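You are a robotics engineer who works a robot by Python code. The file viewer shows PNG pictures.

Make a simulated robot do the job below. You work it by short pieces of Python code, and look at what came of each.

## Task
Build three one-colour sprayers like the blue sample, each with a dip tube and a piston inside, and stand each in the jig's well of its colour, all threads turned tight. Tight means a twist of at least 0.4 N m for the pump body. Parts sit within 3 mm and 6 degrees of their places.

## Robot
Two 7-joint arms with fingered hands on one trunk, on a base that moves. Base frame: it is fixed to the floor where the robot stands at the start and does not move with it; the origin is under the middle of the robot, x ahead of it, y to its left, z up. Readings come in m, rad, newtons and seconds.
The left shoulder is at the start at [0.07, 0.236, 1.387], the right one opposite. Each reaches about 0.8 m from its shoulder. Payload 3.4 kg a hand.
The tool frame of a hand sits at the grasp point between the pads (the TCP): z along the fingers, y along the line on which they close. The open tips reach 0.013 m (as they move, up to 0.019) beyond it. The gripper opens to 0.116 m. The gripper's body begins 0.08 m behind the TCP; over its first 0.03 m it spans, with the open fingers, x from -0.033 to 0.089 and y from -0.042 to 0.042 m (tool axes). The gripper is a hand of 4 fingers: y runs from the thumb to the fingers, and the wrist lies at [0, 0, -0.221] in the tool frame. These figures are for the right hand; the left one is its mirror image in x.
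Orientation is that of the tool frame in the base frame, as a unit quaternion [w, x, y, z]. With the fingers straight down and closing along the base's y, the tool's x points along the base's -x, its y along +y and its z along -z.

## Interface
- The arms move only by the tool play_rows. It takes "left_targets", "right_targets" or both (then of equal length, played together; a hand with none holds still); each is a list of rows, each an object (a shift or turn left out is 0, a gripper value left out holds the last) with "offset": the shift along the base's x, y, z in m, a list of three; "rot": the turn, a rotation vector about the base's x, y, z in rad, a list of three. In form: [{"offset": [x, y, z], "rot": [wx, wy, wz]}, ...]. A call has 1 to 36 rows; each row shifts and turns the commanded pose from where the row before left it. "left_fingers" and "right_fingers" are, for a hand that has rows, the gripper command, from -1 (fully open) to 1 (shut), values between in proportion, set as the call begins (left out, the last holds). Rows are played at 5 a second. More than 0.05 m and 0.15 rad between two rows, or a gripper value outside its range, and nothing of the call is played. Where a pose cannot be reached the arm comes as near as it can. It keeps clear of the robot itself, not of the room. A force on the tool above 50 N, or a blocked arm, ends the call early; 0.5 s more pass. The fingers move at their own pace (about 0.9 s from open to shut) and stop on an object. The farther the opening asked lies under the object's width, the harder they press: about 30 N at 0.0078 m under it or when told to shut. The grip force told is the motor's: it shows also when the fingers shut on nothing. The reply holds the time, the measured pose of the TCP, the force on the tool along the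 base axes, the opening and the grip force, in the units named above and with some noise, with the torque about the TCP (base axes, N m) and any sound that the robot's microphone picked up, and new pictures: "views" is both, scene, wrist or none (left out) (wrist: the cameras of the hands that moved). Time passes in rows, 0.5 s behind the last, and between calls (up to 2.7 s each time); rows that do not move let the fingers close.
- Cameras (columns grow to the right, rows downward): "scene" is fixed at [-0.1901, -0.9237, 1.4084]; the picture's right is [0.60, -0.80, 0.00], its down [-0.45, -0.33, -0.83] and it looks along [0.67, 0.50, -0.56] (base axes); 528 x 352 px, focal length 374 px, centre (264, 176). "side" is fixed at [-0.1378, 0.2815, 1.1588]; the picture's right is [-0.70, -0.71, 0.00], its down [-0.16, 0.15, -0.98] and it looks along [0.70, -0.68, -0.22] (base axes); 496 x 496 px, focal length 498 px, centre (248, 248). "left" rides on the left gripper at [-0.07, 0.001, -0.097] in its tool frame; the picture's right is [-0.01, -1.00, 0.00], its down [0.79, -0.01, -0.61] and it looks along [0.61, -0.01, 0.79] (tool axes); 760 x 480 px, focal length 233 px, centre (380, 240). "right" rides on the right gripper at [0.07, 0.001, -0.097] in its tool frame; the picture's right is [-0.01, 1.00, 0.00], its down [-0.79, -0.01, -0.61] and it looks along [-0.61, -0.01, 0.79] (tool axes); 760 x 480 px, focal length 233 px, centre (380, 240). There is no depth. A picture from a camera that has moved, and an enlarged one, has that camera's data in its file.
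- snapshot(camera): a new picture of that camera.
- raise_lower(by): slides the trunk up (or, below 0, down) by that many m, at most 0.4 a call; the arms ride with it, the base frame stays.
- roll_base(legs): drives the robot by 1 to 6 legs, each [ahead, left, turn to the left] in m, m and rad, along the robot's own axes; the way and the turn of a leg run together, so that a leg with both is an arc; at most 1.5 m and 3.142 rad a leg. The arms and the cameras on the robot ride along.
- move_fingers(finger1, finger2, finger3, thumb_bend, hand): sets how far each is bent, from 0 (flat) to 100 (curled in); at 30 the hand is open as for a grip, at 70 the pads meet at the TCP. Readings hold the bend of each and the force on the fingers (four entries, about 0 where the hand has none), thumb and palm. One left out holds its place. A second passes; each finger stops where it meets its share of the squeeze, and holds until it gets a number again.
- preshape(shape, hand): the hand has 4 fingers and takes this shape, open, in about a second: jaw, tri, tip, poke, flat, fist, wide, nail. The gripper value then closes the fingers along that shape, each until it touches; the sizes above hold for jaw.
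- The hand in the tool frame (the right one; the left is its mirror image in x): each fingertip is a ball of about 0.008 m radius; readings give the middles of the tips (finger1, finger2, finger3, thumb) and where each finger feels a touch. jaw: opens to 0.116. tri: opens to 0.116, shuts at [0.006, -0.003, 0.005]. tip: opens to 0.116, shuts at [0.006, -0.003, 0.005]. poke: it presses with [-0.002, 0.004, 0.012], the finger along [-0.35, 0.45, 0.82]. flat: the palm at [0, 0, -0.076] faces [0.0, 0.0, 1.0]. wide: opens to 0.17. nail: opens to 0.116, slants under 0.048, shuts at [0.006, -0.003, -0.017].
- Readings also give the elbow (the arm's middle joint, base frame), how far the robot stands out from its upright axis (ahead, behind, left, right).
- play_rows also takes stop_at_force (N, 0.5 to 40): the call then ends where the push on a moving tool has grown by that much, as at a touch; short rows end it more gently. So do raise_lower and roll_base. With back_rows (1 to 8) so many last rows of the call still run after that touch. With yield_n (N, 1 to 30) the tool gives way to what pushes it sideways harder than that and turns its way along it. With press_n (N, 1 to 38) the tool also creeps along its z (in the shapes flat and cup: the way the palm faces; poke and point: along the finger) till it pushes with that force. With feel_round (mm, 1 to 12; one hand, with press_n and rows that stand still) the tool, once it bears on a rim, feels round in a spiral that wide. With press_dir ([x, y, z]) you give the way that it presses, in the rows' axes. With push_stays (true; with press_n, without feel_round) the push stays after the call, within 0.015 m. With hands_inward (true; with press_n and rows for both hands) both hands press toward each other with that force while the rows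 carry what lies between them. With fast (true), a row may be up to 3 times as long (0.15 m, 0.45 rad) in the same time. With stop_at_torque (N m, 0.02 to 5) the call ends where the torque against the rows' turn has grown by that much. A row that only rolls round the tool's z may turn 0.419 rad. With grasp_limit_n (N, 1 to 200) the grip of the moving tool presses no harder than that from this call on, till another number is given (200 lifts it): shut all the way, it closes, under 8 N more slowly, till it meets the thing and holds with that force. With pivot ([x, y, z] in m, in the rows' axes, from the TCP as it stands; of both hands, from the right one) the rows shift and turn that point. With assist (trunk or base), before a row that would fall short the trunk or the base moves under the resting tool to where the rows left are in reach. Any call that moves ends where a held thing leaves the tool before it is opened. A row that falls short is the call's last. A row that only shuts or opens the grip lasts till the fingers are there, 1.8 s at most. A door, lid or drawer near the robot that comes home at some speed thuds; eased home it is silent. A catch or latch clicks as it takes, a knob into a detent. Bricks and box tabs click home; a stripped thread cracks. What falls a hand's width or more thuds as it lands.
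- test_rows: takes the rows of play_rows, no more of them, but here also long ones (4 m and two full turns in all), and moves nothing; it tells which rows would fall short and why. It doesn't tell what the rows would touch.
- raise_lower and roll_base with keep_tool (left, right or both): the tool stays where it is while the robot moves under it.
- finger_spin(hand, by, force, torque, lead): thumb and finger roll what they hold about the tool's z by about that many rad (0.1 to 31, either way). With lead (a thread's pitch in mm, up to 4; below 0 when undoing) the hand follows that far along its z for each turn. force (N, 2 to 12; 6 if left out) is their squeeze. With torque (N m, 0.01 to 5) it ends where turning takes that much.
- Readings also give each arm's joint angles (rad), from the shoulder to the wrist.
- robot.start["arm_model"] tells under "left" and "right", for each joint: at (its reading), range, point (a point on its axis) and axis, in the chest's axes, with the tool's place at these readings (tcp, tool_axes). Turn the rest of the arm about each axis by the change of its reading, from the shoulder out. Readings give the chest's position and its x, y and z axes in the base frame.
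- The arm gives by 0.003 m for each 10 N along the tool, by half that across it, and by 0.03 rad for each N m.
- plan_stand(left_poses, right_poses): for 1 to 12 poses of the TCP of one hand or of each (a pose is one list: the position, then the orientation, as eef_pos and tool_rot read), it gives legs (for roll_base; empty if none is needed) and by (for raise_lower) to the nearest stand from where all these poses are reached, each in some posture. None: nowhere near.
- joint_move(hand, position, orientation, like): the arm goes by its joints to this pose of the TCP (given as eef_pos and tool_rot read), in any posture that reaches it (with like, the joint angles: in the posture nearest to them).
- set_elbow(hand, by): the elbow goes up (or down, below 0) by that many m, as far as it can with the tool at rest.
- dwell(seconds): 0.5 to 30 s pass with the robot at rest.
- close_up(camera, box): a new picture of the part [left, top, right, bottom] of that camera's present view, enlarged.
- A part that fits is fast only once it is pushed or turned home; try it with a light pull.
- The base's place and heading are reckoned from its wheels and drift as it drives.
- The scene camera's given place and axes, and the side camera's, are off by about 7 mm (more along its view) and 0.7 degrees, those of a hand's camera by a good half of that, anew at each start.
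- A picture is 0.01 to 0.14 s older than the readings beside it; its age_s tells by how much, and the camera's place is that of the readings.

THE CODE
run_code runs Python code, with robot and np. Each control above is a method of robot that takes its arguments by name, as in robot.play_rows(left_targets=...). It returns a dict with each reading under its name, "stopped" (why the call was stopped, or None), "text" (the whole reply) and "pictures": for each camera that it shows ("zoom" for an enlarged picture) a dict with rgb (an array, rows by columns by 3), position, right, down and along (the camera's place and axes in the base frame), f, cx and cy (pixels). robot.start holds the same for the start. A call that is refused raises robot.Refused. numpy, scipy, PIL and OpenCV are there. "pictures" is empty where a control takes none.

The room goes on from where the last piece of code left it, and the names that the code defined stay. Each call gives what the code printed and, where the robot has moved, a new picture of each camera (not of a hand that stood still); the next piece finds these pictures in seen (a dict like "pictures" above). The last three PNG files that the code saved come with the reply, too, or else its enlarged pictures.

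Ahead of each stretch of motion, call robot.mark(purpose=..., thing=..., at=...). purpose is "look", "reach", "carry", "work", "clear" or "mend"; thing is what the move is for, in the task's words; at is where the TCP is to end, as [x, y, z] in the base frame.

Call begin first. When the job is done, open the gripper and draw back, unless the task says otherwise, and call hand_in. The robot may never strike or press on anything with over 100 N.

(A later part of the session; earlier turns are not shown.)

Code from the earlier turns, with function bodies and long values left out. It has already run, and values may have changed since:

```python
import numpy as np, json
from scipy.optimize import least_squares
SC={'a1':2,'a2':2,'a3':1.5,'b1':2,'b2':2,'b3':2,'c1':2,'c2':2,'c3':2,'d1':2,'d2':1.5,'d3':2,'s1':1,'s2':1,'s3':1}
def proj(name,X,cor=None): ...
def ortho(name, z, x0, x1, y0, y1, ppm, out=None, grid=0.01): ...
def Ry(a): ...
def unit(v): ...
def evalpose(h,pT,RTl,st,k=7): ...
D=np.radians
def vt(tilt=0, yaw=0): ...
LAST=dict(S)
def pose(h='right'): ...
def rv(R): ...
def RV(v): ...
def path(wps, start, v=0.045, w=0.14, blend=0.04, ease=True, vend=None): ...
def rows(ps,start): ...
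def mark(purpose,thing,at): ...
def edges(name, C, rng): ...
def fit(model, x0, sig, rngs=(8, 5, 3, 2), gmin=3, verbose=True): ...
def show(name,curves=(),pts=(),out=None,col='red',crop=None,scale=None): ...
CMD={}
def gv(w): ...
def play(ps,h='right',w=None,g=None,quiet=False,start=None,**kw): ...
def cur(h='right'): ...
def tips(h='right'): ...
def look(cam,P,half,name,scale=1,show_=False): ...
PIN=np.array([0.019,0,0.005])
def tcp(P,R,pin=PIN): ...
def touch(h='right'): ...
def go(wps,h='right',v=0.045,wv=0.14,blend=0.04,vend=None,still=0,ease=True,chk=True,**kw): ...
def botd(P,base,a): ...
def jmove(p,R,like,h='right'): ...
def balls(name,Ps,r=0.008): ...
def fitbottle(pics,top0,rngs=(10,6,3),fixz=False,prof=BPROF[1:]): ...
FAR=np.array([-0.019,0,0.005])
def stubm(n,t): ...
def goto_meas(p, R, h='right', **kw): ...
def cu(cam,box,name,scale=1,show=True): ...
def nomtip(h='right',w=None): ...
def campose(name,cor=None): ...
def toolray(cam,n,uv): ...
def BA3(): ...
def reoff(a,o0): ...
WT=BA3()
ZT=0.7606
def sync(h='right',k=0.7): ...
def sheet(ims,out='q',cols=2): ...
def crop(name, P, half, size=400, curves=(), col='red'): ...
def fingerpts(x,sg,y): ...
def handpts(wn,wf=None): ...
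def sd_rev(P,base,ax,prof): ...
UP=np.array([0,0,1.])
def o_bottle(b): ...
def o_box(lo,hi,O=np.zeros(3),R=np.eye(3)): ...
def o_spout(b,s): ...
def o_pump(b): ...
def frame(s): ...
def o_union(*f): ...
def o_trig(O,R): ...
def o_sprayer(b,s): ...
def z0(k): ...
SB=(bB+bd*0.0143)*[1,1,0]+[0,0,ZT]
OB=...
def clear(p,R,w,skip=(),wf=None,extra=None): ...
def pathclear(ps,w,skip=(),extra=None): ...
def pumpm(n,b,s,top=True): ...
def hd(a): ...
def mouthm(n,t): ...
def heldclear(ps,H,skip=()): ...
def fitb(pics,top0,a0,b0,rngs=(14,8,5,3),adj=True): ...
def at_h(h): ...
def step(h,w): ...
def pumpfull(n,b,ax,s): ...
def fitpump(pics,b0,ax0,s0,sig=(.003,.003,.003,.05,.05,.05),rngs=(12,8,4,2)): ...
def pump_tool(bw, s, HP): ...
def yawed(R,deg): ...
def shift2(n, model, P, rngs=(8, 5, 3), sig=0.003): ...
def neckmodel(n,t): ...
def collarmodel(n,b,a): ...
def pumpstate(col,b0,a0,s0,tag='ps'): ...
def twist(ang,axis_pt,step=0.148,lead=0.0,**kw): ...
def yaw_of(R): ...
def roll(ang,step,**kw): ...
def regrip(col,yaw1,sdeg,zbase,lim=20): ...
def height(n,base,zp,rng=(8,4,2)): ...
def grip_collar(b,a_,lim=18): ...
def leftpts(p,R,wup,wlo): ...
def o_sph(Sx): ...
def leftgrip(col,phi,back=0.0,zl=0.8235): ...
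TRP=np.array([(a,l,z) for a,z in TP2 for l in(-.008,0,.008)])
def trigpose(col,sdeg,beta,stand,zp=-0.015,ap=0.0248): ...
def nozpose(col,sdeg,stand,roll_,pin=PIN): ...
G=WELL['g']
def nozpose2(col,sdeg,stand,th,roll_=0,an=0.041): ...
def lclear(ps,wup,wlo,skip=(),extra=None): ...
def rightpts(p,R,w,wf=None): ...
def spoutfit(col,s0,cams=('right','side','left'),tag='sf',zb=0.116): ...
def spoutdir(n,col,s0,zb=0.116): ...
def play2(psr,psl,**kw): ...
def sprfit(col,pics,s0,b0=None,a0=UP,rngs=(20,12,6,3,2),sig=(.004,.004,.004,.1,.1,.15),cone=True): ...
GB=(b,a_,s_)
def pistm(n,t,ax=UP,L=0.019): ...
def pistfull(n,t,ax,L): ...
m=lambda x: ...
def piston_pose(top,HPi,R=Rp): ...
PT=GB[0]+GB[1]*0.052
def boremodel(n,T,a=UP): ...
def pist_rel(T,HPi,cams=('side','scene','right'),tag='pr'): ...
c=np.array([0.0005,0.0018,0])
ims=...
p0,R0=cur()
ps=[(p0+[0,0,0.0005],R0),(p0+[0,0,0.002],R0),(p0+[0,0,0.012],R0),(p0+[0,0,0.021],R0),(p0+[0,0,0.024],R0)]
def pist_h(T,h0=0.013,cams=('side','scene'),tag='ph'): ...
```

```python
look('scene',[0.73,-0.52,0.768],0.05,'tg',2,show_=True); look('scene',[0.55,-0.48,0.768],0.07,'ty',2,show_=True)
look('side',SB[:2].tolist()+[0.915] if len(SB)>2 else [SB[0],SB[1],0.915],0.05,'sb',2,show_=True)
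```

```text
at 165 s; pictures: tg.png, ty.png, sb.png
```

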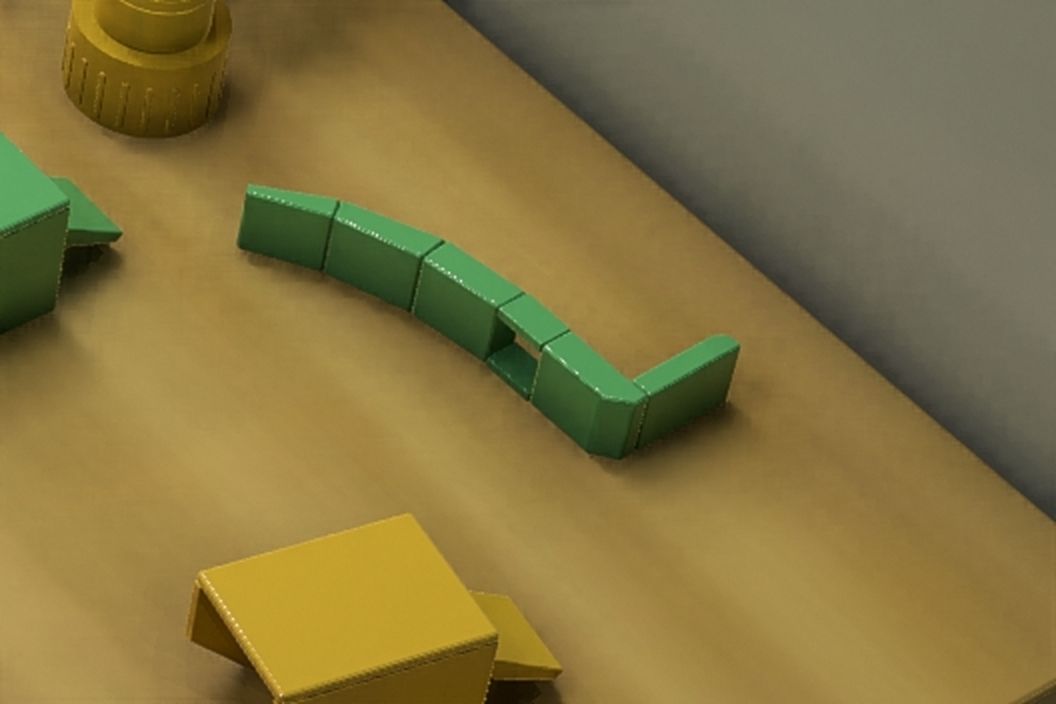

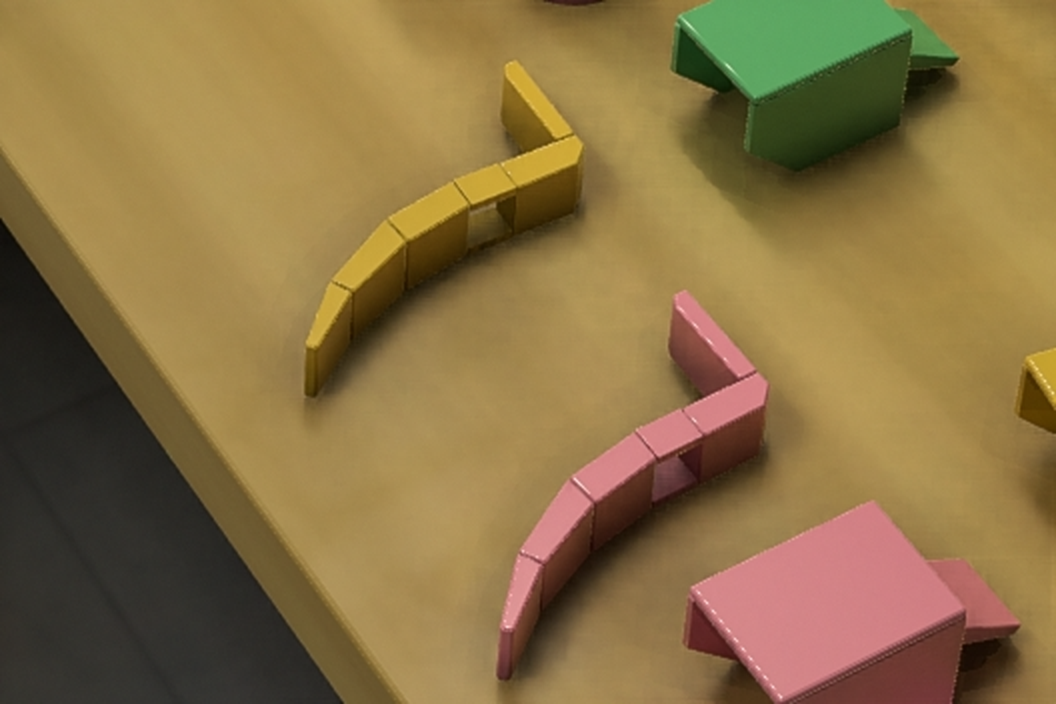

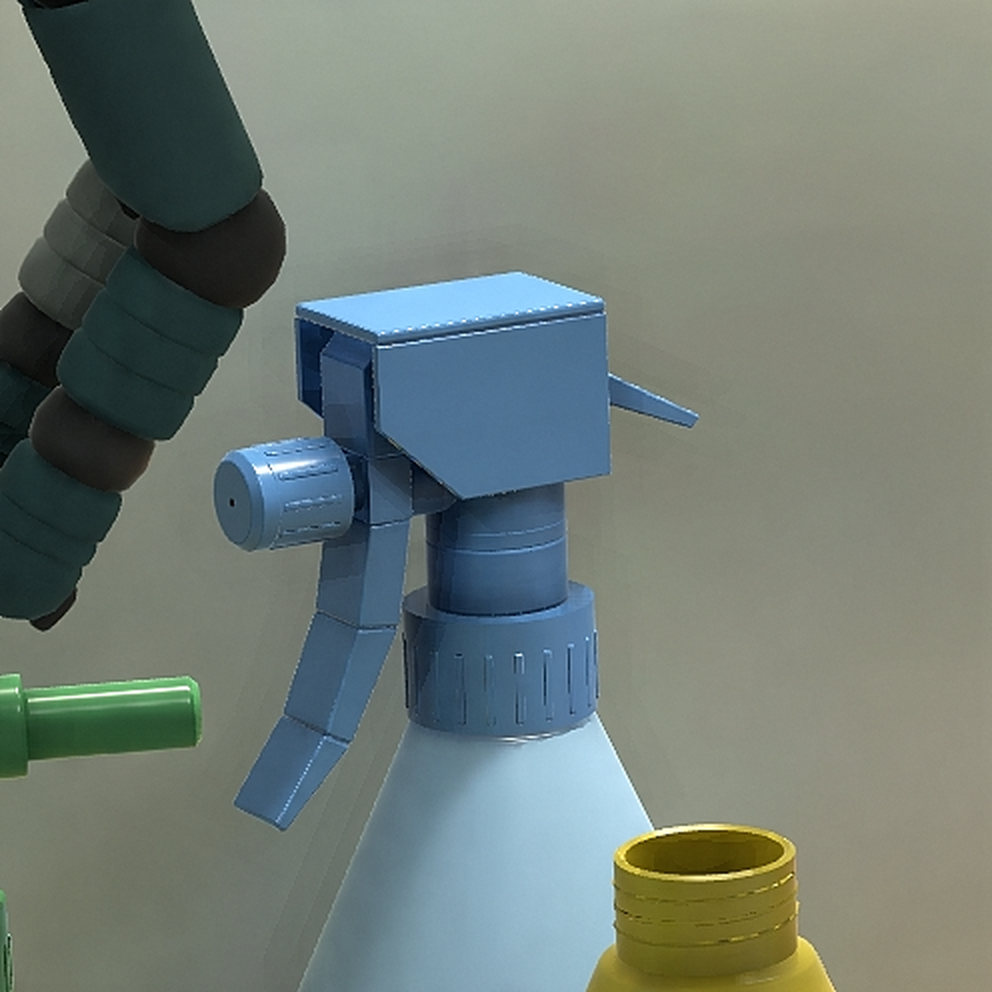

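```python
im1=ortho('tg',0.7766,0.69,0.78,-0.565,-0.455,8000); im2=ortho('ty',0.7766,0.50,0.60,-0.555,-0.405,8000)
im1.save('o1.png'); im2.save('o2.png')
```

```text
at 165 s; pictures: o1.png, o2.png
```

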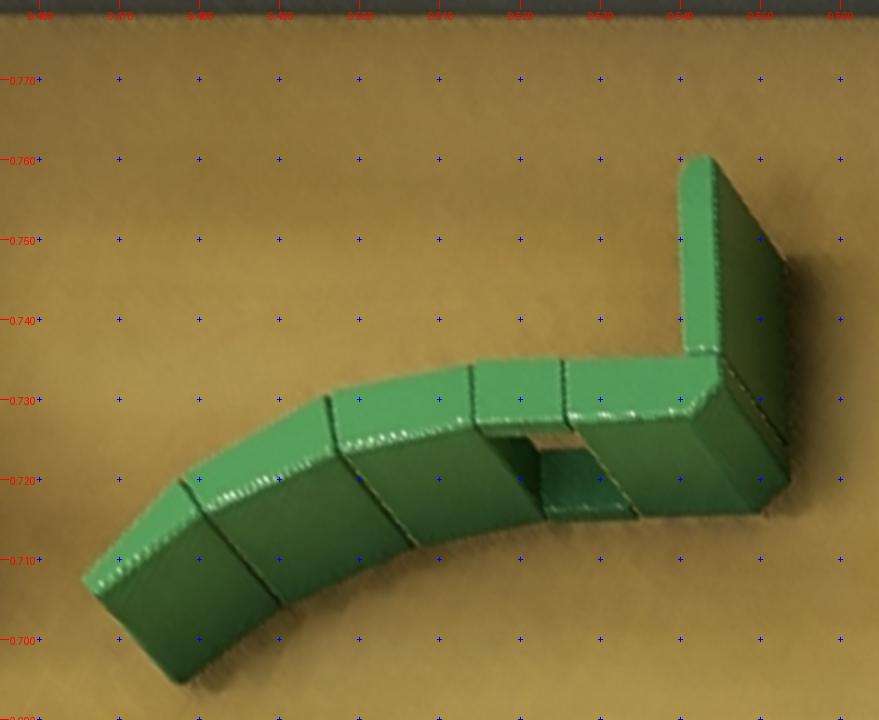

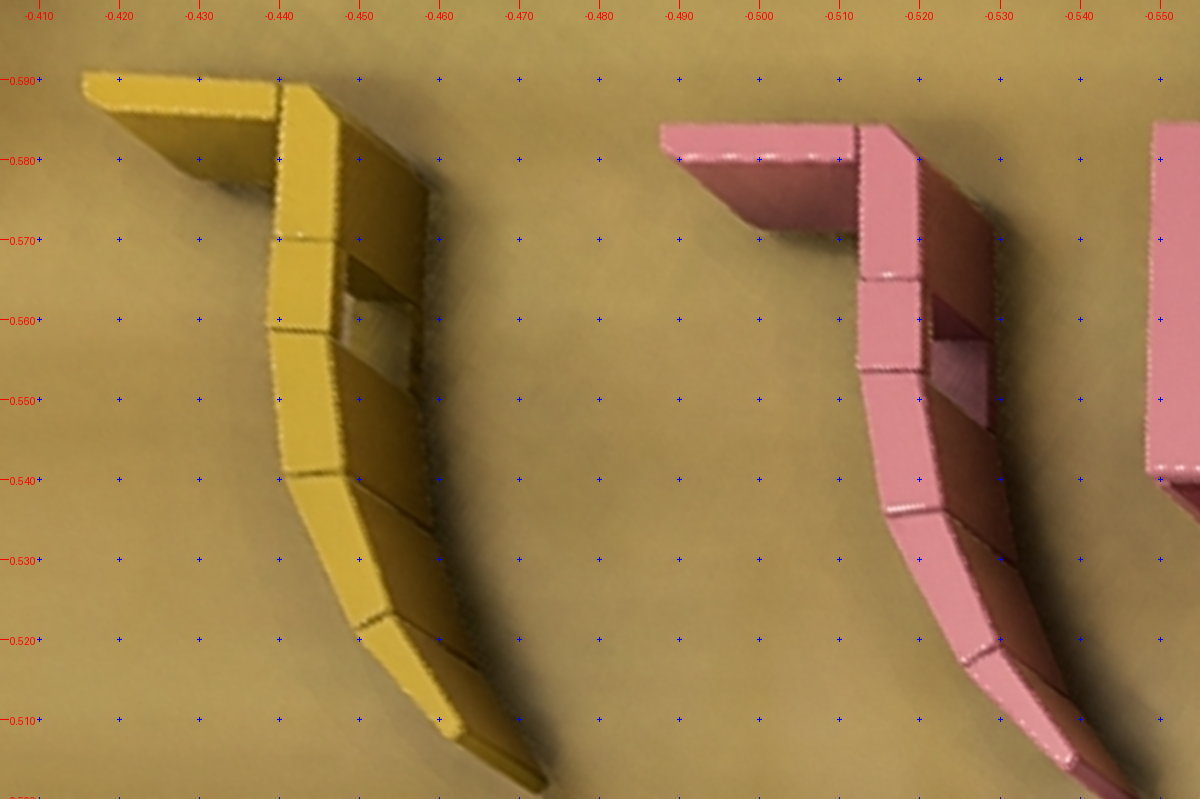

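```python
TO=np.array([(-5,25),(24,25),(28,20.6),(28,5.75),(28,-5.75),(30.7,-23.1),(37.9,-40.1),(47.6,-54.1),(45.9,-55.4),(33,-42.6),(23.2,-23.7),(20,-5.75),(20,5.75),(20,20.5),(-3,20.5),(-5,22.5)])/1000
def seg(A,B_,step=0.0015):
    n=max(3,int(np.linalg.norm(B_-A)/step)); return A+np.linspace(0.12,0.88,n)[:,None]*(B_-A)
def trigm(n,O,F,occ=None,sil_only=False,zmin=-1):
    # visible edges of the trigger; O: pump axis at spout height when mounted, F: forward,left,up
    o=F.T@(campose(n)[0]-O); sg=1 if o[1]>0 else -1; N=len(TO); out=[]; vis=[]
    P3=lambda i,b:np.array([TO[i%N][0],b,TO[i%N][1]])
    for i in range(N):
        d=TO[(i+1)%N]-TO[i]; nr=np.array([-d[1],d[0]]); vis.append((o[[0,2]]-TO[i])@nr>0)
    for i in range(N):
        if min(TO[i][1],TO[(i+1)%N][1])<zmin: continue
        near=abs(o[1])>0.008
        if not(sil_only and vis[i] and near) and (near or vis[i]): out.append(seg(P3(i,sg*0.008),P3(i+1,sg*0.008)))
        if vis[i]: out.append(seg(P3(i,-sg*0.008),P3(i+1,-sg*0.008)))
        if vis[i]!=vis[i-1] and i!=13: out.append(seg(P3(i,-0.008),P3(i,0.008)))
    out=[O+C@F.T for C in out]
    if occ is not None:
        cam=campose(n)[0]; o2=[]
        for C in out:
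            d=C-cam; L=np.linalg.norm(d,axis=1); u=d/L[:,None]; w=occ[:,:3]-cam; t=u@w.T; dist=np.sqrt(np.maximum((w*w).sum(1)[None]-t*t,0))
            hid=((dist<occ[None,:,3]+0.001)&(t<L[:,None])).any(1)
            if (~hid).sum()>=3: o2.append(C[~hid])
        out=o2
    return [(n,C) for C in out]
def lieF(hdeg): a=hd(D(hdeg)); l=-UP; return np.array([a,l,np.cross(a,l)]).T
def fit_lying(pics,W0,h0,rngs=(10,6,3,2),occ=None,sz=0.0003):
    def un(x): F=lieF(h0+np.degrees(x[3])); return np.array([W0[0],W0[1],ZT+0.008])+x[:3]-F[:,0]*0.024,F
    m=lambda x:sum([trigm(n,*un(x),occ=occ) for n in pics],[])
    x=fit(m,np.zeros(4),[.003,.003,sz,.05],rngs=rngs); O,F=un(x); print('window',O+F[:,0]*0.024,'heading %.1f'%(h0+np.degrees(x[3]))); return O,F,m(x)
TG={}
O,F,mm=fit_lying(['tg'],(0.7308,-0.5198),181); TG['g']=(O,F); ims=[crop('tg',O+F@[0.024,0,-0.015],0.05,530,[C for _,C in mm])]
O,F,mm=fit_lying(['ty'],(0.5645,-0.4432),-93); TG['y']=(O,F); ims+=[crop('ty',O+F@[0.024,0,-0.015],0.05,530,[C for _,C in mm])]
O,F,mm=fit_lying(['ty'],(0.5594,-0.5163),-90); TG['p']=(O,F); ims+=[crop('ty',O+F@[0.024,0,-0.015],0.05,530,[C for _,C in mm])]
sheet(ims,'q',3)
def trig_tool(O,F,beta=45,zp=-0.020,bp=-0.003,al=9.5):
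    b=D(beta); Q=Ry(-D(al)); zt=Q@np.array([0,np.sin(b),-np.cos(b)]); xt=Q@np.array([0,np.cos(b),np.sin(b)]); R=F@np.array([xt,np.cross(zt,xt),zt]).T
    ap=0.024+(-zp-0.00575)*np.tan(D(9.5)); return tcp(O+F@np.array([ap,bp,zp]),R,PIN),R
print('y axis in trigger frame',np.eye(3).T@trig_tool(np.zeros(3),np.eye(3))[1][:,1])
OB['ysh']=o_box([0.615,-0.585,0.76],[0.685,-0.543,0.792]); OB['gsh']=o_box([0.62,-0.462,0.76],[0.682,-0.432,0.792]); OB['psh']=o_box([0.532,-0.587,0.76],[0.595,-0.556,0.792])
OB['ypump']=o_union(o_pump([0.7195,-0.420,ZT]),o_spout([0.7195,-0.420,ZT],hd(0))); OB['ppump']=o_union(o_pump([0.6304,-0.3808,ZT]),o_spout([0.6304,-0.3808,ZT],hd(D(165))))
for c in 'gyp':
    p,R=trig_tool(*TG[c]); print(c,p,np.round(R[:,2],2),pathclear([(p,R)],0.018))
    for zc in(1.256,1.33):
        sc=evalpose('right',p,R,(0.18,-0.003,D(24),zc)); print('  ',zc,'ik %.2f'%sc[0],None if sc[1] is None else (np.round(sc[1],2),np.round(sc[2],2)))
OG=GB[0]+GB[1]*0.044; FG=frame(GB[2]); LP=leftpts(*pose('left'),0.052,0.083)
OB['gbot']=o_union(o_bottle(G),o_pump(GB[0]),o_spout(GB[0],GB[2]))
for d in(0.032,0.02,0.014,0.012,0.01,0.008):
    p,R=trig_tool(OG+FG[:,0]*d,FG); H=rightpts(p,R,0.005,0.0); dd=np.linalg.norm(H[:,None,:3]-LP[None,:,:3],axis=2)-H[:,None,3]-LP[None,:,3]; i,j=np.unravel_index(dd.argmin(),dd.shape)
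    H2=rightpts(p,R,0.013,0.013)
    print(d,'left %.1f'%(1000*dd.min()),i,j,'gbot %.1f'%(1000*(OB['gbot'](H[:,:3])-H[:,3]).min()),'opened %.1f'%(1000*(OB['gbot'](H2[:,:3])-H2[:,3]).min()),'ybot %.1f'%(1000*(OB['ybot'](H[:,:3])-H[:,3]).min()))
```

```text
fit [ 0.0012  0.0006 -0.0012  0.0111] inliers 0.85
window [ 0.732  -0.5192  0.7674] heading 181.6
fit [-0.0001  0.0006 -0.     -0.0091] inliers 0.80
window [ 0.5644 -0.4426  0.7686] heading -93.5
fit [ 0.      0.0002 -0.0001 -0.004 ] inliers 0.82
window [ 0.5594 -0.5161  0.7685] heading -90.2
y axis in trigger frame [ 0.9863 -0.      0.165 ]
g [ 0.7271 -0.4896  0.7874] [-0.14  0.69 -0.71] {'wall': -6, 'table': 3, 'ysh': 1, 'gsh': 20}
   1.256 ik -9.00 None
   1.33 ik -9.00 None
y [ 0.5344 -0.4448  0.7885] [-0.7  -0.07 -0.71] {'table': 4, 'gsh': 8, 'ypump': 22, 'ppump': 16}
   1.256 ik 0.50 (array([ 0.74,  1.31, -1.72,  1.06,  1.88, -1.43,  1.5 ]), array([ 0.5 , -0.4 ,  1.18]))
   1.33 ik 0.10 (array([ 0.74,  0.9 , -2.23,  0.5 ,  2.41, -1.32,  1.23]), array([ 0.52, -0.33,  1.18]))
p [ 0.5297 -0.52    0.7884] [-0.7  -0.11 -0.71] {'table': 4, 'ysh': 25, 'gsh': 28, 'psh': -5}
   1.256 ik 0.30 (array([ 0.79,  1.25, -1.97,  0.77,  2.03, -1.38,  1.2 ]), array([ 0.51, -0.39,  1.17]))
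   1.33 ik -9.00 None
0.032 left 3.5 55 22 gbot 5.5 opened 5.9 ybot 26.0
0.02 left 0.3 54 22 gbot 4.0 opened 2.6 ybot 36.2
0.014 left 1.5 54 22 gbot 0.7 opened -1.2 ybot 41.0
0.012 left 2.3 54 22 gbot -0.6 opened -2.3 ybot 42.6
0.01 left 2.6 56 114 gbot -1.8 opened -3.6 ybot 44.2
0.008 left 1.7 56 114 gbot -2.8 opened -4.9 ybot 45.9
at 165 s; pictures: q.png
```

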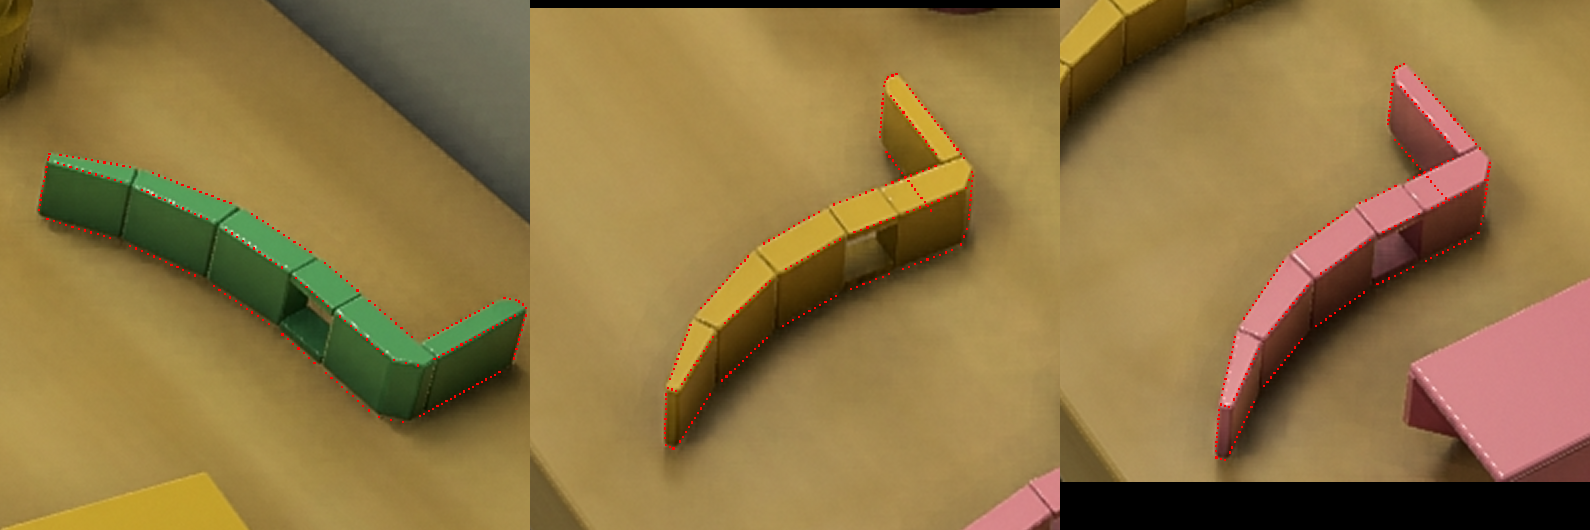

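```python
def o_cyl(c,r,h): c=np.array([c[0],c[1],ZT]); return lambda P:sd_rev(P,c,UP,[(0,r),(h,r)])
OB['gnoz']=o_cyl(WT['gnoz'],0.008,0.018); OB['pnoz']=o_cyl(WT['pnoz'],0.008,0.018)
OB['pis']=o_union(o_cyl(WT['pi2'],0.006,0.034),o_cyl(WT['pi3'],0.006,0.034))
def o_trig2(O,F):
    from matplotlib.path import Path
    return None
def sd_poly(Q,V):
    d=np.full(len(Q),9.); ins=np.zeros(len(Q),bool)
    for i in range(len(V)):
        a,b=V[i],V[(i+1)%len(V)]; e=b-a; w=Q-a; t=np.clip(w@e/(e@e),0,1); d=np.minimum(d,np.linalg.norm(w-t[:,None]*e,axis=1))
        c=((a[1]>Q[:,1])!=(b[1]>Q[:,1]))&(Q[:,0]<a[0]+(Q[:,1]-a[1])*e[0]/(e[1]+1e-12)); ins^=c
    return np.where(ins,-d,d)
def o_trig2(O,F):
    def f(P):
        L=(P-O)@F; d=sd_poly(L[:,[0,2]],TO); e=np.abs(L[:,1])-0.008; return np.minimum(np.maximum(d,e),0)+np.hypot(np.maximum(d,0),np.maximum(e,0))
    return f
OB['ytr']=o_trig2(*TG['y']); OB['ptr']=o_trig2(*TG['p'])
def trig_tool(O,F,beta=45,seg_=1,bp=-0.003):
    ap,zp,al={1:(0.0264,-0.020,9.5),2:(0.0306,-0.0315,25)}[seg_]
    b=D(beta); Q=Ry(-D(al)); zt=Q@np.array([0,np.sin(b),-np.cos(b)]); xt=Q@np.array([0,np.cos(b),np.sin(b)]); R=F@np.array([xt,np.cross(zt,xt),zt]).T
    return tcp(O+F@np.array([ap,bp,zp]),R,PIN),R
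st=(0.18,-0.003,D(24),1.256)
for sg in(1,2):
  print('seg',sg)
  for c in 'yp':
    p,R=trig_tool(*TG[c],45,sg); sc=evalpose('right',p,R,st); print(c,pathclear([(p,R)],0.018,skip=('gsh','ytr') if c=='y' else('gsh','ysh','ytr','ptr','ypump','ppump')),'ik %.2f'%sc[0])
  for d in(0.03,0.02,0.014,0.012,0.01,0.008):
    p,R=trig_tool(OG+FG[:,0]*d,FG,45,sg); H=rightpts(p,R,0.004,0.0); H2=rightpts(p,R,0.011,0.011)
    print(d,'gbot %.1f'%(1000*(OB['gbot'](H[:,:3])-H[:,3]).min()),'opened %.1f'%(1000*(OB['gbot'](H2[:,:3])-H2[:,3]).min()),'ybot %.1f'%(1000*(OB['ybot'](H[:,:3])-H[:,3]).min()),'ik %.2f'%evalpose('right',p,R,st)[0] if d==0.03 else '')
for be in(90,95,100):
    p,R=trig_tool(*TG['g'],be,2); sc=evalpose('right',p,R,st); H=rightpts(p,R,0.018,0.018); f=o_trig2(*TG['g'])
    print('green vertical',be,pathclear([(p,R)],0.018),'far pair-trigger %.1f'%(1000*(f(H[28:56,:3])-H[28:56,3]).min()),'ik %.2f'%sc[0],None if sc[1] is None else np.round(sc[1],2))
res=[]
for hdg in range(-180,-59,15):
  F=lieF(hdg)
  for x in np.arange(0.53,0.68,0.01):
    for y in np.arange(-0.40,-0.19,0.01):
        O=np.array([x,y,ZT+0.008])-F[:,0]*0.024; T=O+TRP@F.T
        if T[:,0].min()<0.497: continue
        c0=min(f(T).min() for k,f in OB.items() if k not in('table','cab','gbot','ybot','sample','ynoz'))
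        if c0<0.015: continue
        c1=min(min(clear(*trig_tool(O,F,be,2),0.018,('table','cab','gbot','ybot','sample','ynoz')).values()) for be in(45,90))
        res.append((min(c0,c1),hdg,round(x,2),round(y,2)))
res.sort(reverse=True)
seen_=set()
for r_ in res:
    if r_[1] in seen_: continue
    seen_.add(r_[1]); F=lieF(r_[1]); O=np.array([r_[2],r_[3],ZT+0.008])-F[:,0]*0.024; sc=evalpose('right',*trig_tool(O,F,45,2),st); print(np.round(r_,3),'ik %.2f'%sc[0],None if sc[1] is None else np.round(sc[1],2))
```

```text
seg 1
y {'table': 4, 'ypump': 22, 'ppump': 16, 'ptr': 13} ik 0.50
p {'table': 4, 'psh': -5} ik 0.30
0.03 gbot 5.4 opened 5.8 ybot 28.3 ik 0.33
0.02 gbot 3.9 opened 2.9 ybot 36.2 
0.014 gbot 0.9 opened -0.8 ybot 41.0 
0.012 gbot -0.4 opened -1.9 ybot 42.6 
0.01 gbot -1.6 opened -3.0 ybot 44.2 
0.008 gbot -2.6 opened -4.4 ybot 45.9 
seg 2
y {'table': 4, 'ppump': 0, 'ptr': 16} ik 0.64
p {'table': 4, 'psh': -1} ik 0.52
0.03 gbot 6.2 opened 5.2 ybot 18.5 ik 0.21
0.02 gbot 0.9 opened -0.4 ybot 25.4 
0.014 gbot -2.5 opened -3.6 ybot 29.9 
0.012 gbot -3.5 opened -4.9 ybot 31.4 
0.01 gbot -4.5 opened -6.1 ybot 33.0 
0.008 gbot -5.8 opened -7.1 ybot 34.5 
green vertical 90 {'wall': 22, 'table': 2, 'gsh': -4, 'ypump': 0} far pair-trigger 7.2 ik 0.43 [ 0.98  1.37 -1.91  0.97  2.1  -0.78  2.49]
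green vertical 95 {'wall': 24, 'table': -2, 'gsh': -5, 'ypump': -4} far pair-trigger 7.2 ik 0.52 [ 1.08  1.4  -2.01  1.09 -1.22  0.69 -0.46]
green vertical 100 {'wall': 26, 'table': -4, 'gsh': -6, 'ypump': -8} far pair-trigger 6.9 ik 0.58 [ 0.14  1.41 -0.88  1.18 -1.66  0.77 -0.24]
[   0.026 -180.       0.62    -0.26 ] ik 0.69 [ 0.35  1.33 -1.19  1.33 -0.67  1.04 -0.7 ]
[   0.021 -165.       0.61    -0.29 ] ik 0.62 [ 0.42  1.3  -1.24  1.23 -0.8   1.23 -0.86]
[   0.02 -150.      0.6    -0.28] ik 0.64 [ 0.65  1.27 -1.49  1.27 -0.91  1.29 -0.94]
[  0.016 -90.      0.62   -0.25 ] ik 0.49 [ 1.15  0.98 -2.04  1.3   1.8  -1.47  1.82]
[  0.015 -75.      0.64   -0.27 ] ik 0.46 [ 1.16  0.96 -2.05  1.29  1.63 -1.51  1.65]
[   0.012 -105.       0.62    -0.23 ] ik 0.38 [ 1.14  0.97 -2.02  1.24  1.97 -1.44  1.95]
[  0.011 -60.      0.59   -0.23 ] ik 0.38 [ 0.96  1.   -1.81  1.59  1.31 -1.63  1.77]
[   0.01 -135.      0.61   -0.26] ik 0.49 [ 0.92  1.16 -1.77  1.23  2.16 -1.35  2.12]
[   0.009 -120.       0.61    -0.24 ] ik 0.44 [ 1.06  1.07 -1.93  1.26  2.07 -1.39  2.05]
at 165 s; pictures: none, as the robot has not moved
```

```python
def trig_tool(O,F,beta=45,bp=-0.003,zp=-0.020,al=9.5):
    ap=0.0239+(-zp-0.00575)*np.tan(D(9.5))
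    b=D(beta); Q=Ry(-D(al)); zt=Q@np.array([0,np.sin(b),-np.cos(b)]); xt=-Q@np.array([0,np.cos(b),np.sin(b)]); R=F@np.array([xt,np.cross(zt,xt),zt]).T
    return tcp(O+F@np.array([ap,bp,zp]),R,FAR),R
def trig4(O,F,bp=-0.004):
    A=np.array([0.024,bp,0.0095]); B_=np.array([0.0293,bp,-0.0281]); xt=unit(B_-A); zt=np.array([0,1.,0]); R=F@np.array([xt,np.cross(zt,xt),zt]).T
    return tcp(O+F@A,R,FAR),R
for c in 'yp':
    p,R=trig_tool(*TG[c]); sc=evalpose('right',p,R,st); print(c,pathclear([(p,R)],0.018,skip=('gsh','ytr') if c=='y' else('gsh','ysh','ytr','ptr','ypump','ppump')),'ik %.2f'%sc[0],np.round(sc[1],2))
p,R=trig4(*TG['g']); H=rightpts(p,R,0.018,0.018); f=o_trig2(*TG['g']); print('4pt',yaw_of(R),pathclear([(p,R)],0.018),'trig %.1f'%(1000*(f(H[:,:3])-H[:,3]).min()),evalpose('right',p,R,st))
plc,Rlc=cur('left')
for back in(0.05,0.07,0.09,0.12):
    LP=leftpts(plc-Rlc[:,2]*back,Rlc,0.052,0.083); print(back,pathclear([trig_tool(OG+FG[:,0]*d,FG) for d in(0.032,0.025,0.02,0.015)],0.004,extra={'left':o_sph(LP)}))
print(evalpose('right',*trig_tool(OG+FG[:,0]*0.03,FG),st))
res=[]
for hdg in range(-135,-59,15):
  F=lieF(hdg)
  for x in np.arange(0.54,0.68,0.01):
    for y in np.arange(-0.33,-0.19,0.01):
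        O=np.array([x,y,ZT+0.008])-F[:,0]*0.024; T=O+TRP@F.T
        if T[:,0].min()<0.497: continue
        c0=min(f(T).min() for k,f in OB.items() if k not in('table','cab','gbot','ybot','sample','ynoz'))
        if c0<0.015: continue
        c1=min(min(clear(*q,0.018,('table','cab','gbot','ybot','sample','ynoz')).values()) for q in(trig_tool(O,F),trig4(O,F)))
        res.append((min(c0,c1),hdg,round(x,2),round(y,2)))
res.sort(reverse=True)
seen_=set()
for r_ in res:
    if r_[1] in seen_: continue
    seen_.add(r_[1]); F=lieF(r_[1]); O=np.array([r_[2],r_[3],ZT+0.008])-F[:,0]*0.024; sc=evalpose('right',*trig_tool(O,F),st); print(np.round(r_,3),'ik %.2f'%sc[0],None if sc[1] is None else np.round(sc[1],2))
```

```text
y {'table': 4, 'ppump': 15, 'ptr': 13} ik 0.50 [ 0.74  1.31 -1.73  1.06  1.88 -1.43 -1.64]
p {'table': 4, 'psh': -5} ik 0.30 [ 0.79  1.25 -1.97  0.78  2.03 -1.38 -1.94]
4pt -80.33925861871889 {'wall': 10, 'table': 3, 'ysh': 7, 'gsh': 28} trig 4.7 (np.float64(0.18713822633623858), array([ 1.0288,  1.2121, -2.1763,  0.6173,  2.5333, -0.8502, -0.6666]), array([ 0.5231, -0.3798,  1.1808]))
0.05 {'ybot': 26, 'gbot': 2, 'left': 10}
0.07 {'ybot': 26, 'gbot': 2, 'left': 22}
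0.09 {'ybot': 26, 'gbot': 2}
0.12 {'ybot': 26, 'gbot': 2}
(np.float64(0.3252004854876833), array([-0.23  , -0.0646, -0.8364,  1.9957, -1.0071, -1.652 , -0.5859]), array([ 0.2823, -0.173 ,  0.9872]))
[  0.025 -60.      0.61   -0.27 ] ik 0.50 [ 1.17  0.99 -2.07  1.37  1.62 -1.49 -1.43]
[  0.024 -75.      0.6    -0.24 ] ik 0.50 [ 1.17  0.97 -2.07  1.33  1.81 -1.46 -1.28]
[   0.018 -135.       0.59    -0.27 ] ik 0.65 [ 0.61  1.29 -1.45  1.29 -0.91  1.28  2.21]
[  0.017 -90.      0.58   -0.25 ] ik 0.59 [ 1.09  1.09 -1.98  1.37  1.91 -1.41 -1.17]
[   0.016 -120.       0.58    -0.26 ] ik 0.69 [ 0.83  1.24 -1.69  1.33  2.12 -1.32 -1.  ]
[   0.014 -105.       0.58    -0.25 ] ik 0.64 [ 1.    1.15 -1.88  1.35  2.03 -1.37 -1.08]
at 165 s; pictures: none, as the robot has not moved
```

```python
def go2(wr,wl,v=0.045,wv=0.14,blend=0.04,lblend=0.04,lv=0.03,ldelay=0,rdelay=0,dry=False,**kw):
    a=[cur()]*rdelay+path(wr,cur(),v=v,w=wv,blend=blend); b=[cur('left')]*ldelay+path(wl,cur('left'),v=lv,w=wv,blend=lblend); n=max(len(a),len(b))
    a+= [a[-1]]*(n-len(a)); b+=[b[-1]]*(n-len(b)); assert n<=36,n
    t=robot.test_rows(right_targets=rows(a,cur()),left_targets=rows(b,cur('left')))['text']
    if dry: print(n,t); return a,b
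    if 'every row is in reach' not in t: raise RuntimeError(t)
    r=play2(a,b,**kw)
    for h in('right','left'):
        if CMD[h]: print('   ',h,'err mm',np.round(1000*(pose(h)[0]-CMD[h][0]),1),np.round(rv(pose(h)[1]@CMD[h][1].T),3))
    return r
OB['gbot']=o_union(o_bottle(G),o_pump(GB[0]),o_spout(GB[0],GB[2]),lambda P:sd_rev(P,GB[0],UP,[(0,.006),(.064,.006)]))
sync('left',0.7); plc,Rlc=cur('left'); LHOLD=(plc.copy(),Rlc.copy())
pg,Rg=trig4(*TG['g']); pre=pg+[-0.003,0,0.04]; p0,R0=cur()
wr=[(p0+[0,-0.02,0.025],R0),(np.array([0.60,-0.22,0.97]),vt(4,-30)),(pre+[-0.025,0.02,0.07],Rg),(pre,Rg)]
wl=[(plc-Rlc[:,2]*0.07,Rlc)]
a,b=go2(wr,wl,blend=[0.02,0.08,0.04,0],dry=True); print(pathclear(a,0.018),lclear(b,0.052,0.083))
```

```text
19 every row is in reach
left fingertips at the last pose, as now bent (base frame): [[0.534, -0.053, 0.865], [0.544, -0.04, 0.827], [0.488, -0.122, 0.827], [0.496, -0.111, 0.865]]
right fingertips at the last pose, as now bent (base frame): [[0.478, -0.75, 0.811], [0.469, -0.786, 0.812], [0.436, -0.778, 0.811], [0.445, -0.741, 0.811]]
{'wall': 13, 'gbot': 26, 'ysh': 26} {'ybot': 17, 'gbot': 1, 'wells': 6}
at 165 s; pictures: scene, side
```

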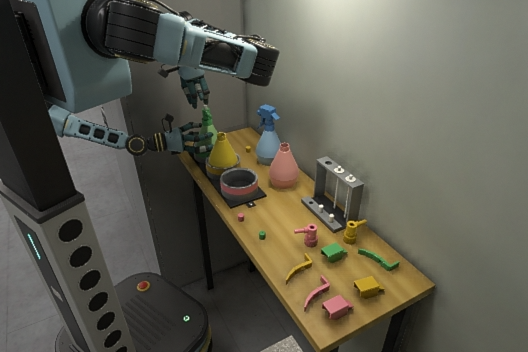

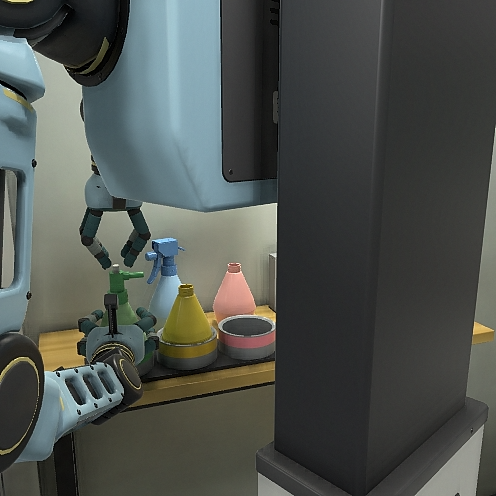

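```python
mark('reach','green trigger',pg)
r=go2(wr,wl,blend=[0.02,0.08,0.04,0],left_fingers=gv(0.092)); sync(); sync('left')
O,F=TG['g']; look('right',O+F@[0.024,0,-0.012],0.05,'r0')
occ=rightpts(*cur(),0.018,0.018)
O2,F2,mm=fit_lying(['r0'],O+F[:,0]*0.024,181.6,rngs=(24,12,6,3),occ=occ,sz=0.00005); show('r0',[C for _,C in mm],scale=1.6)
```

```text
right t=170.0 p [ 0.7269 -0.5104  0.8163] z [-0.002 -0.004 -1.   ] y [ 0.986  0.168 -0.002] F [ 0.4  0.1 -0.2] M [ 0.01  0.01 -0.04] w 0.0183 gf 0.1 
   q [ 0.84  1.44 -1.64  0.9   2.05 -0.92 -0.45] elbow [ 0.493 -0.416  1.214] chest z 1.2577 stopped None
   >> left joints allow a turn about the tool's z of: [4.189, -2.269] | right joints allow a turn about the tool's z of: [3.491, -2.443] | stops so far: 1, the hardest at 55 N
left t=170.0 p [0.5014 0.1364 0.8451] z [ 0.983 -0.181 -0.003] y [0.181 0.983 0.004] F [-0.2  0.6 -0.4] M [ 0.02 -0.   -0.03] w 0.0916 gf 0.0 
   q [-0.32  0.43 -0.85  1.64  0.65  0.55  1.01] elbow [0.056 0.301 1.008] chest z 1.2577 stopped None
   >> left joints allow a turn about the tool's z of: [4.189, -2.269] | right joints allow a turn about the tool's z of: [3.491, -2.443] | stops so far: 1, the hardest at 55 N
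    right err mm [ 0.8 -0.4 -0.1] [-0.004  0.002 -0.   ]
    left err mm [ 2.4 -2.2 -0.7] [ 0.003  0.001 -0.004]
Traceback (most recent call last):
  File "code116", line 6, in <module>
    O2,F2,mm=fit_lying(['r0'],O+F[:,0]*0.024,181.6,rngs=(24,12,6,3),occ=occ,sz=0.00005); show('r0',[C for _,C in mm],scale=1.6)
             ~~~~~~~~~^^^^^^^^^^^^^^^^^^^^^^^^^^^^^^^^^^^^^^^^^^^^^^^^^^^^^^^^^^^^^^^^^
  File "code112", line 30, in fit_lying
    x=fit(m,np.zeros(4),[.003,.003,sz,.05],rngs=rngs); O,F=un(x); print('window',O+F[:,0]*0.024,'heading %.1f'%(h0+np.degrees(x[3]))); return O,F,m(x)
  File "code26", line 28, in fit
    s=least_squares(res,(x-x0)/sig,loss='cauchy',f_scale=max(0.6,rng/5)); x=x0+s.x*sig
  File "code26", line 27, in res
    return np.r_[np.concatenate(r),y]
                 ~~~~~~~~~~~~~~^^^
ValueError: need at least one array to concatenate
at 170 s; pictures: scene, right, left, side, 466_zoom.png
```

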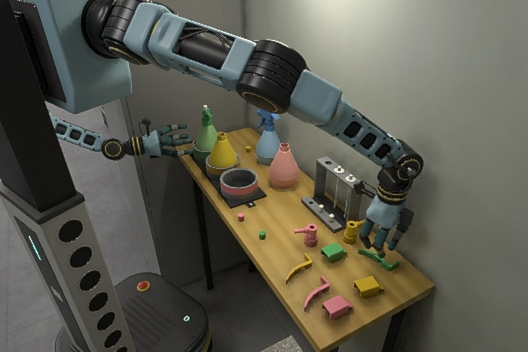

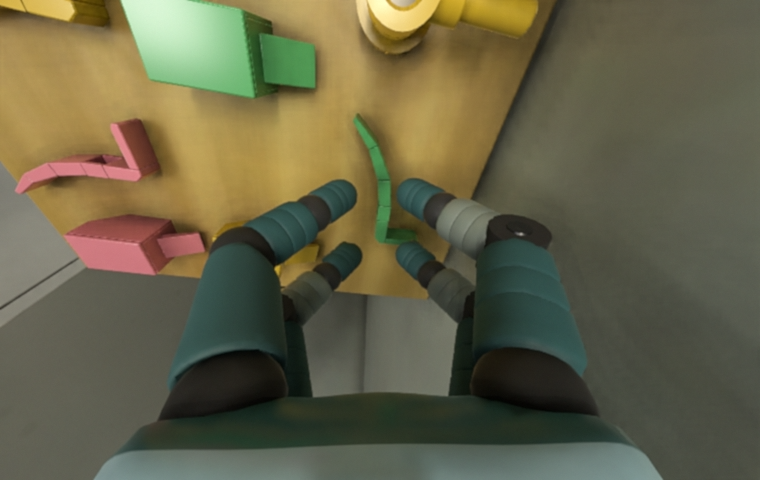

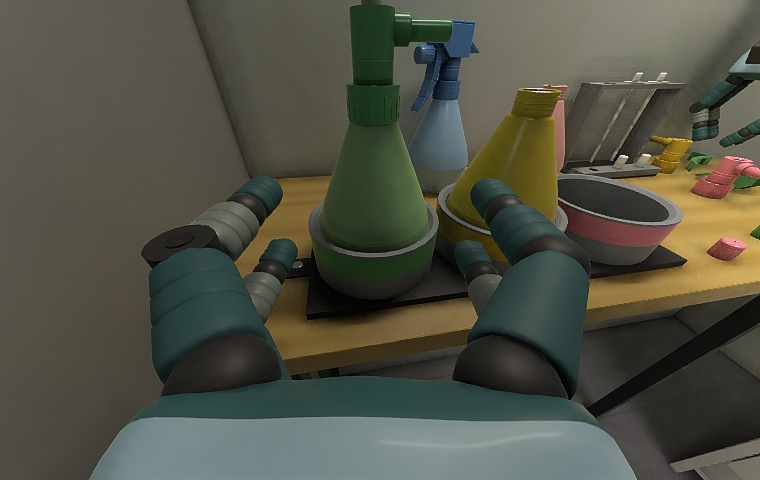

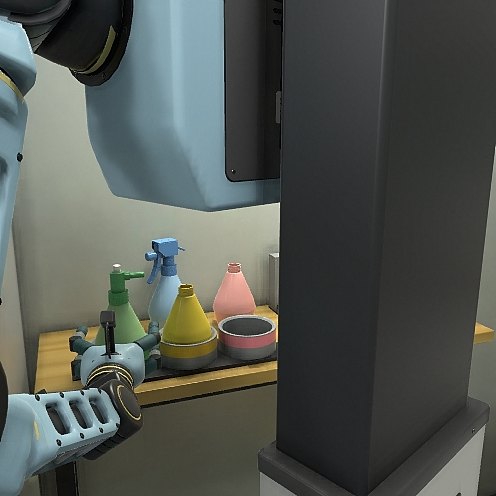

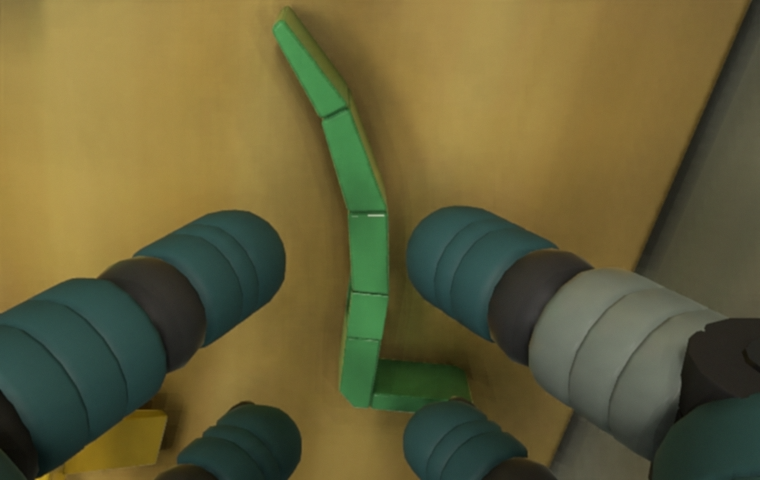

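```python
def fingers_occ(h='right'):
    p,R=cur(h); T=np.array(LAST[h+'_fingertips']); P=[]
    for t in T: P+=fingerpts(np.sign(t[0])*0.019,np.sign(t[1]) or 1,abs(t[1]))
    P=np.array(P); return np.c_[p+P[:,:3]@R.T,P[:,3]]
def rigid(modelf,O,F,sig,rngs=(10,6,3,2),c=(0.024,0,0),axes=None,verbose=True):
    # modelf(O,F)->[(pic,curve)]; sig: 3 shifts, 3 turns, along axes (default: table axes)
    c=np.array(c); A=np.eye(3) if axes is None else axes; x=np.zeros(6)
    def un(x): Q=RV(A@x[3:]); return O+F@c+A@x[:3]-Q@F@c,Q@F
    for k in range(2):
        O1,F1=un(x); Lc=[(n,(C-O1)@F1) for n,C in modelf(O1,F1)]
        def m(y): O2,F2=un(y); return [(n,O2+C@F2.T) for n,C in Lc]
        x=fit2(m,x,sig,rngs if k==0 else rngs[-2:],verbose=verbose and k==1)
    return un(x)+(m(x),)
def fit2(model,xs,sig,rngs,gmin=3,verbose=True):
    x=np.array(xs,float); sig=np.array(sig,float)
    for rng in rngs:
        E=[edges(n,C,rng) for n,C in model(x)]
        def res(y):
            r=[]
            for (n,C),(uv,nrm,off,g) in zip(model(y*sig),E):
                d=((proj(n,C)/SC[n]-uv)*nrm).sum(1)-off; r.append(d*np.clip((g-gmin)/(2*gmin),0,1))
            return np.r_[np.concatenate(r),y*3]
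        s=least_squares(res,x/sig,loss='cauchy',f_scale=max(0.6,rng/5)) if False else least_squares(lambda y:rob(res(y),len(y),max(0.6,rng/5)),x/sig); x=s.x*sig
    if verbose:
        E=[edges(n,C,2.5) for n,C in model(x)]; inl=np.concatenate([(abs(o)<1)&(g>gmin) for _,_,o,g in E]); print('fit',np.round(1000*x[:3],1),np.round(np.degrees(x[3:6]),1),x[6:],'inliers %.2f'%inl.mean())
    return x
def rob(r,k,f):
    a=r[:-k]; return np.r_[np.sign(a)*f*np.sqrt(np.log1p((a/f)**2)),r[-k:]]
def lying(pics,O,F,rngs=(24,12,6,3),sz=0.00005,st=0.002):
    occ=fingers_occ(); O=np.array([O[0],O[1],ZT+0.008])
    O,F,mm=rigid(lambda O,F:sum([trigm(n,O,F,occ) for n in pics],[]),O,F,[.005,.005,sz,st,st,.1],rngs)
    print('window',O+F[:,0]*0.024,'heading %.1f'%np.degrees(np.arctan2(F[1,0],F[0,0]))); return O,F,mm
O2,F2,mm=lying(['r0'],*TG['g']); show('r0',[C for _,C in mm],scale=1.6)
```

```text
fit [ 0.3 -2.3 -0. ] [-0.   0.   0.2] [] inliers 0.61
window [ 0.7323 -0.5215  0.7686] heading -178.2
at 170 s; pictures: r0.png
```

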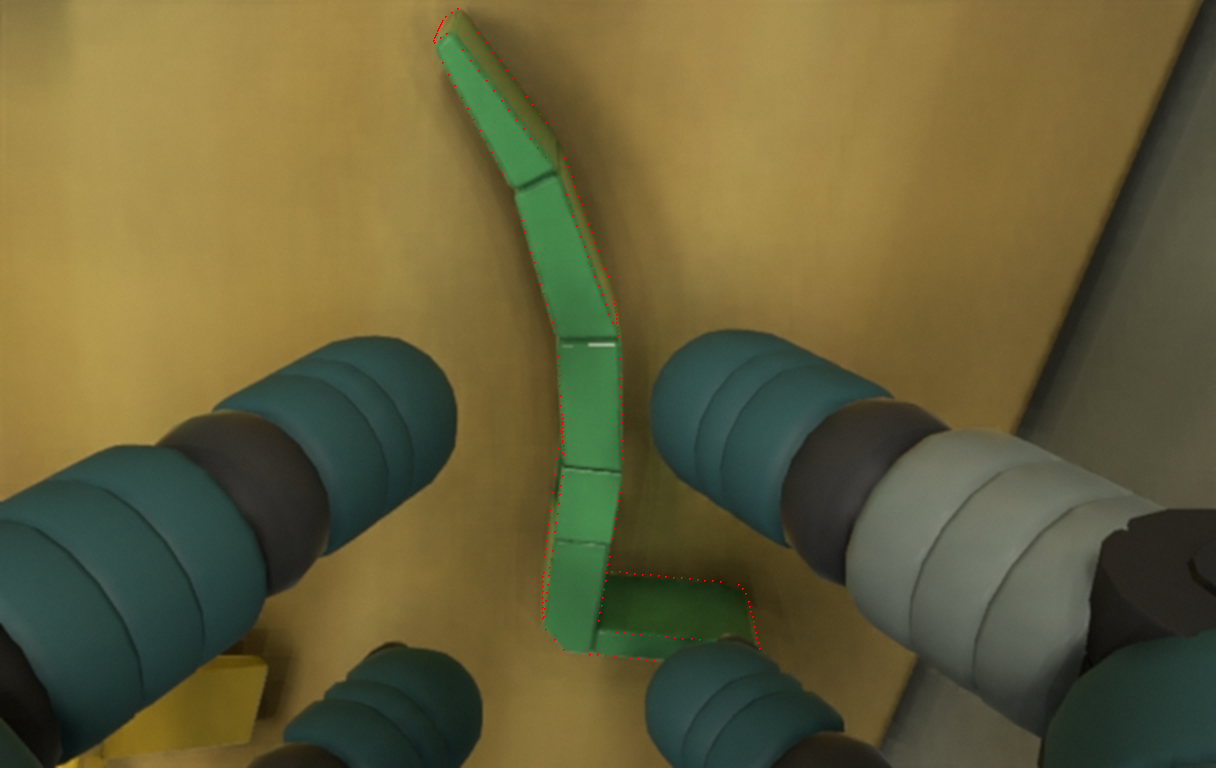

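```python
O3,F3,mm=lying(['r0'],O2,F2,sz=0.003)
print(O3[2]-ZT-0.008)
Om=(O2+O3)/2; Om[2]=ZT+0.008
pg,Rg=trig4(Om,F2); mark('reach','green trigger',pg)
r=go([(pg+[0,0,0.02],Rg),(pg,Rg)],v=0.018,blend=0.01); sync()
look('right',Om+F2@[0.024,0,-0.012],0.04,'r0'); O4,F4,mm=lying(['r0'],Om,F2,sz=0.003,rngs=(12,6,3))
p,R=cur(); print('tips in trigger frame',np.round(1000*((p+np.array(LAST['right_fingertips'])@R.T)-O4)@F4,1).tolist()); show('r0',[C for _,C in mm],scale=1.4)
```

```text
fit [ 0.1 -0.6 -1.1] [-0.   0.  -0.1] [] inliers 0.67
window [ 0.7324 -0.5221  0.7675] heading -178.3
-0.0010741891262100386
right t=171.5 p [ 0.7303 -0.5112  0.7761] z [-0.003 -0.001 -1.   ] y [ 0.986  0.168 -0.003] F [ 0.1 -0.7  0. ] M [0.01 0.   0.03] w 0.0183 gf 0.1 
   q [ 0.74  1.27 -1.62  0.66  2.18 -0.9  -0.58] elbow [ 0.51  -0.391  1.176] chest z 1.2577 stopped None
   >> right joints allow a turn about the tool's z of: [3.665, -2.443] | stops so far: 1, the hardest at 55 N
   err mm [ 0.9  1.4 -1.5] rot [-0.001  0.003 -0.003]
fit [ 0.3  1.1 -1.5] [-0.  -0.   0.1] [] inliers 0.67
window [ 0.7327 -0.5207  0.7671] heading -178.0
tips in trigger frame [[11.5, -4.2, -30.0], [6.9, -5.9, 7.3], [41.5, -4.3, 12.0], [45.6, -4.3, -26.0]]
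at 171 s; pictures: scene, right, side, r0.png
```

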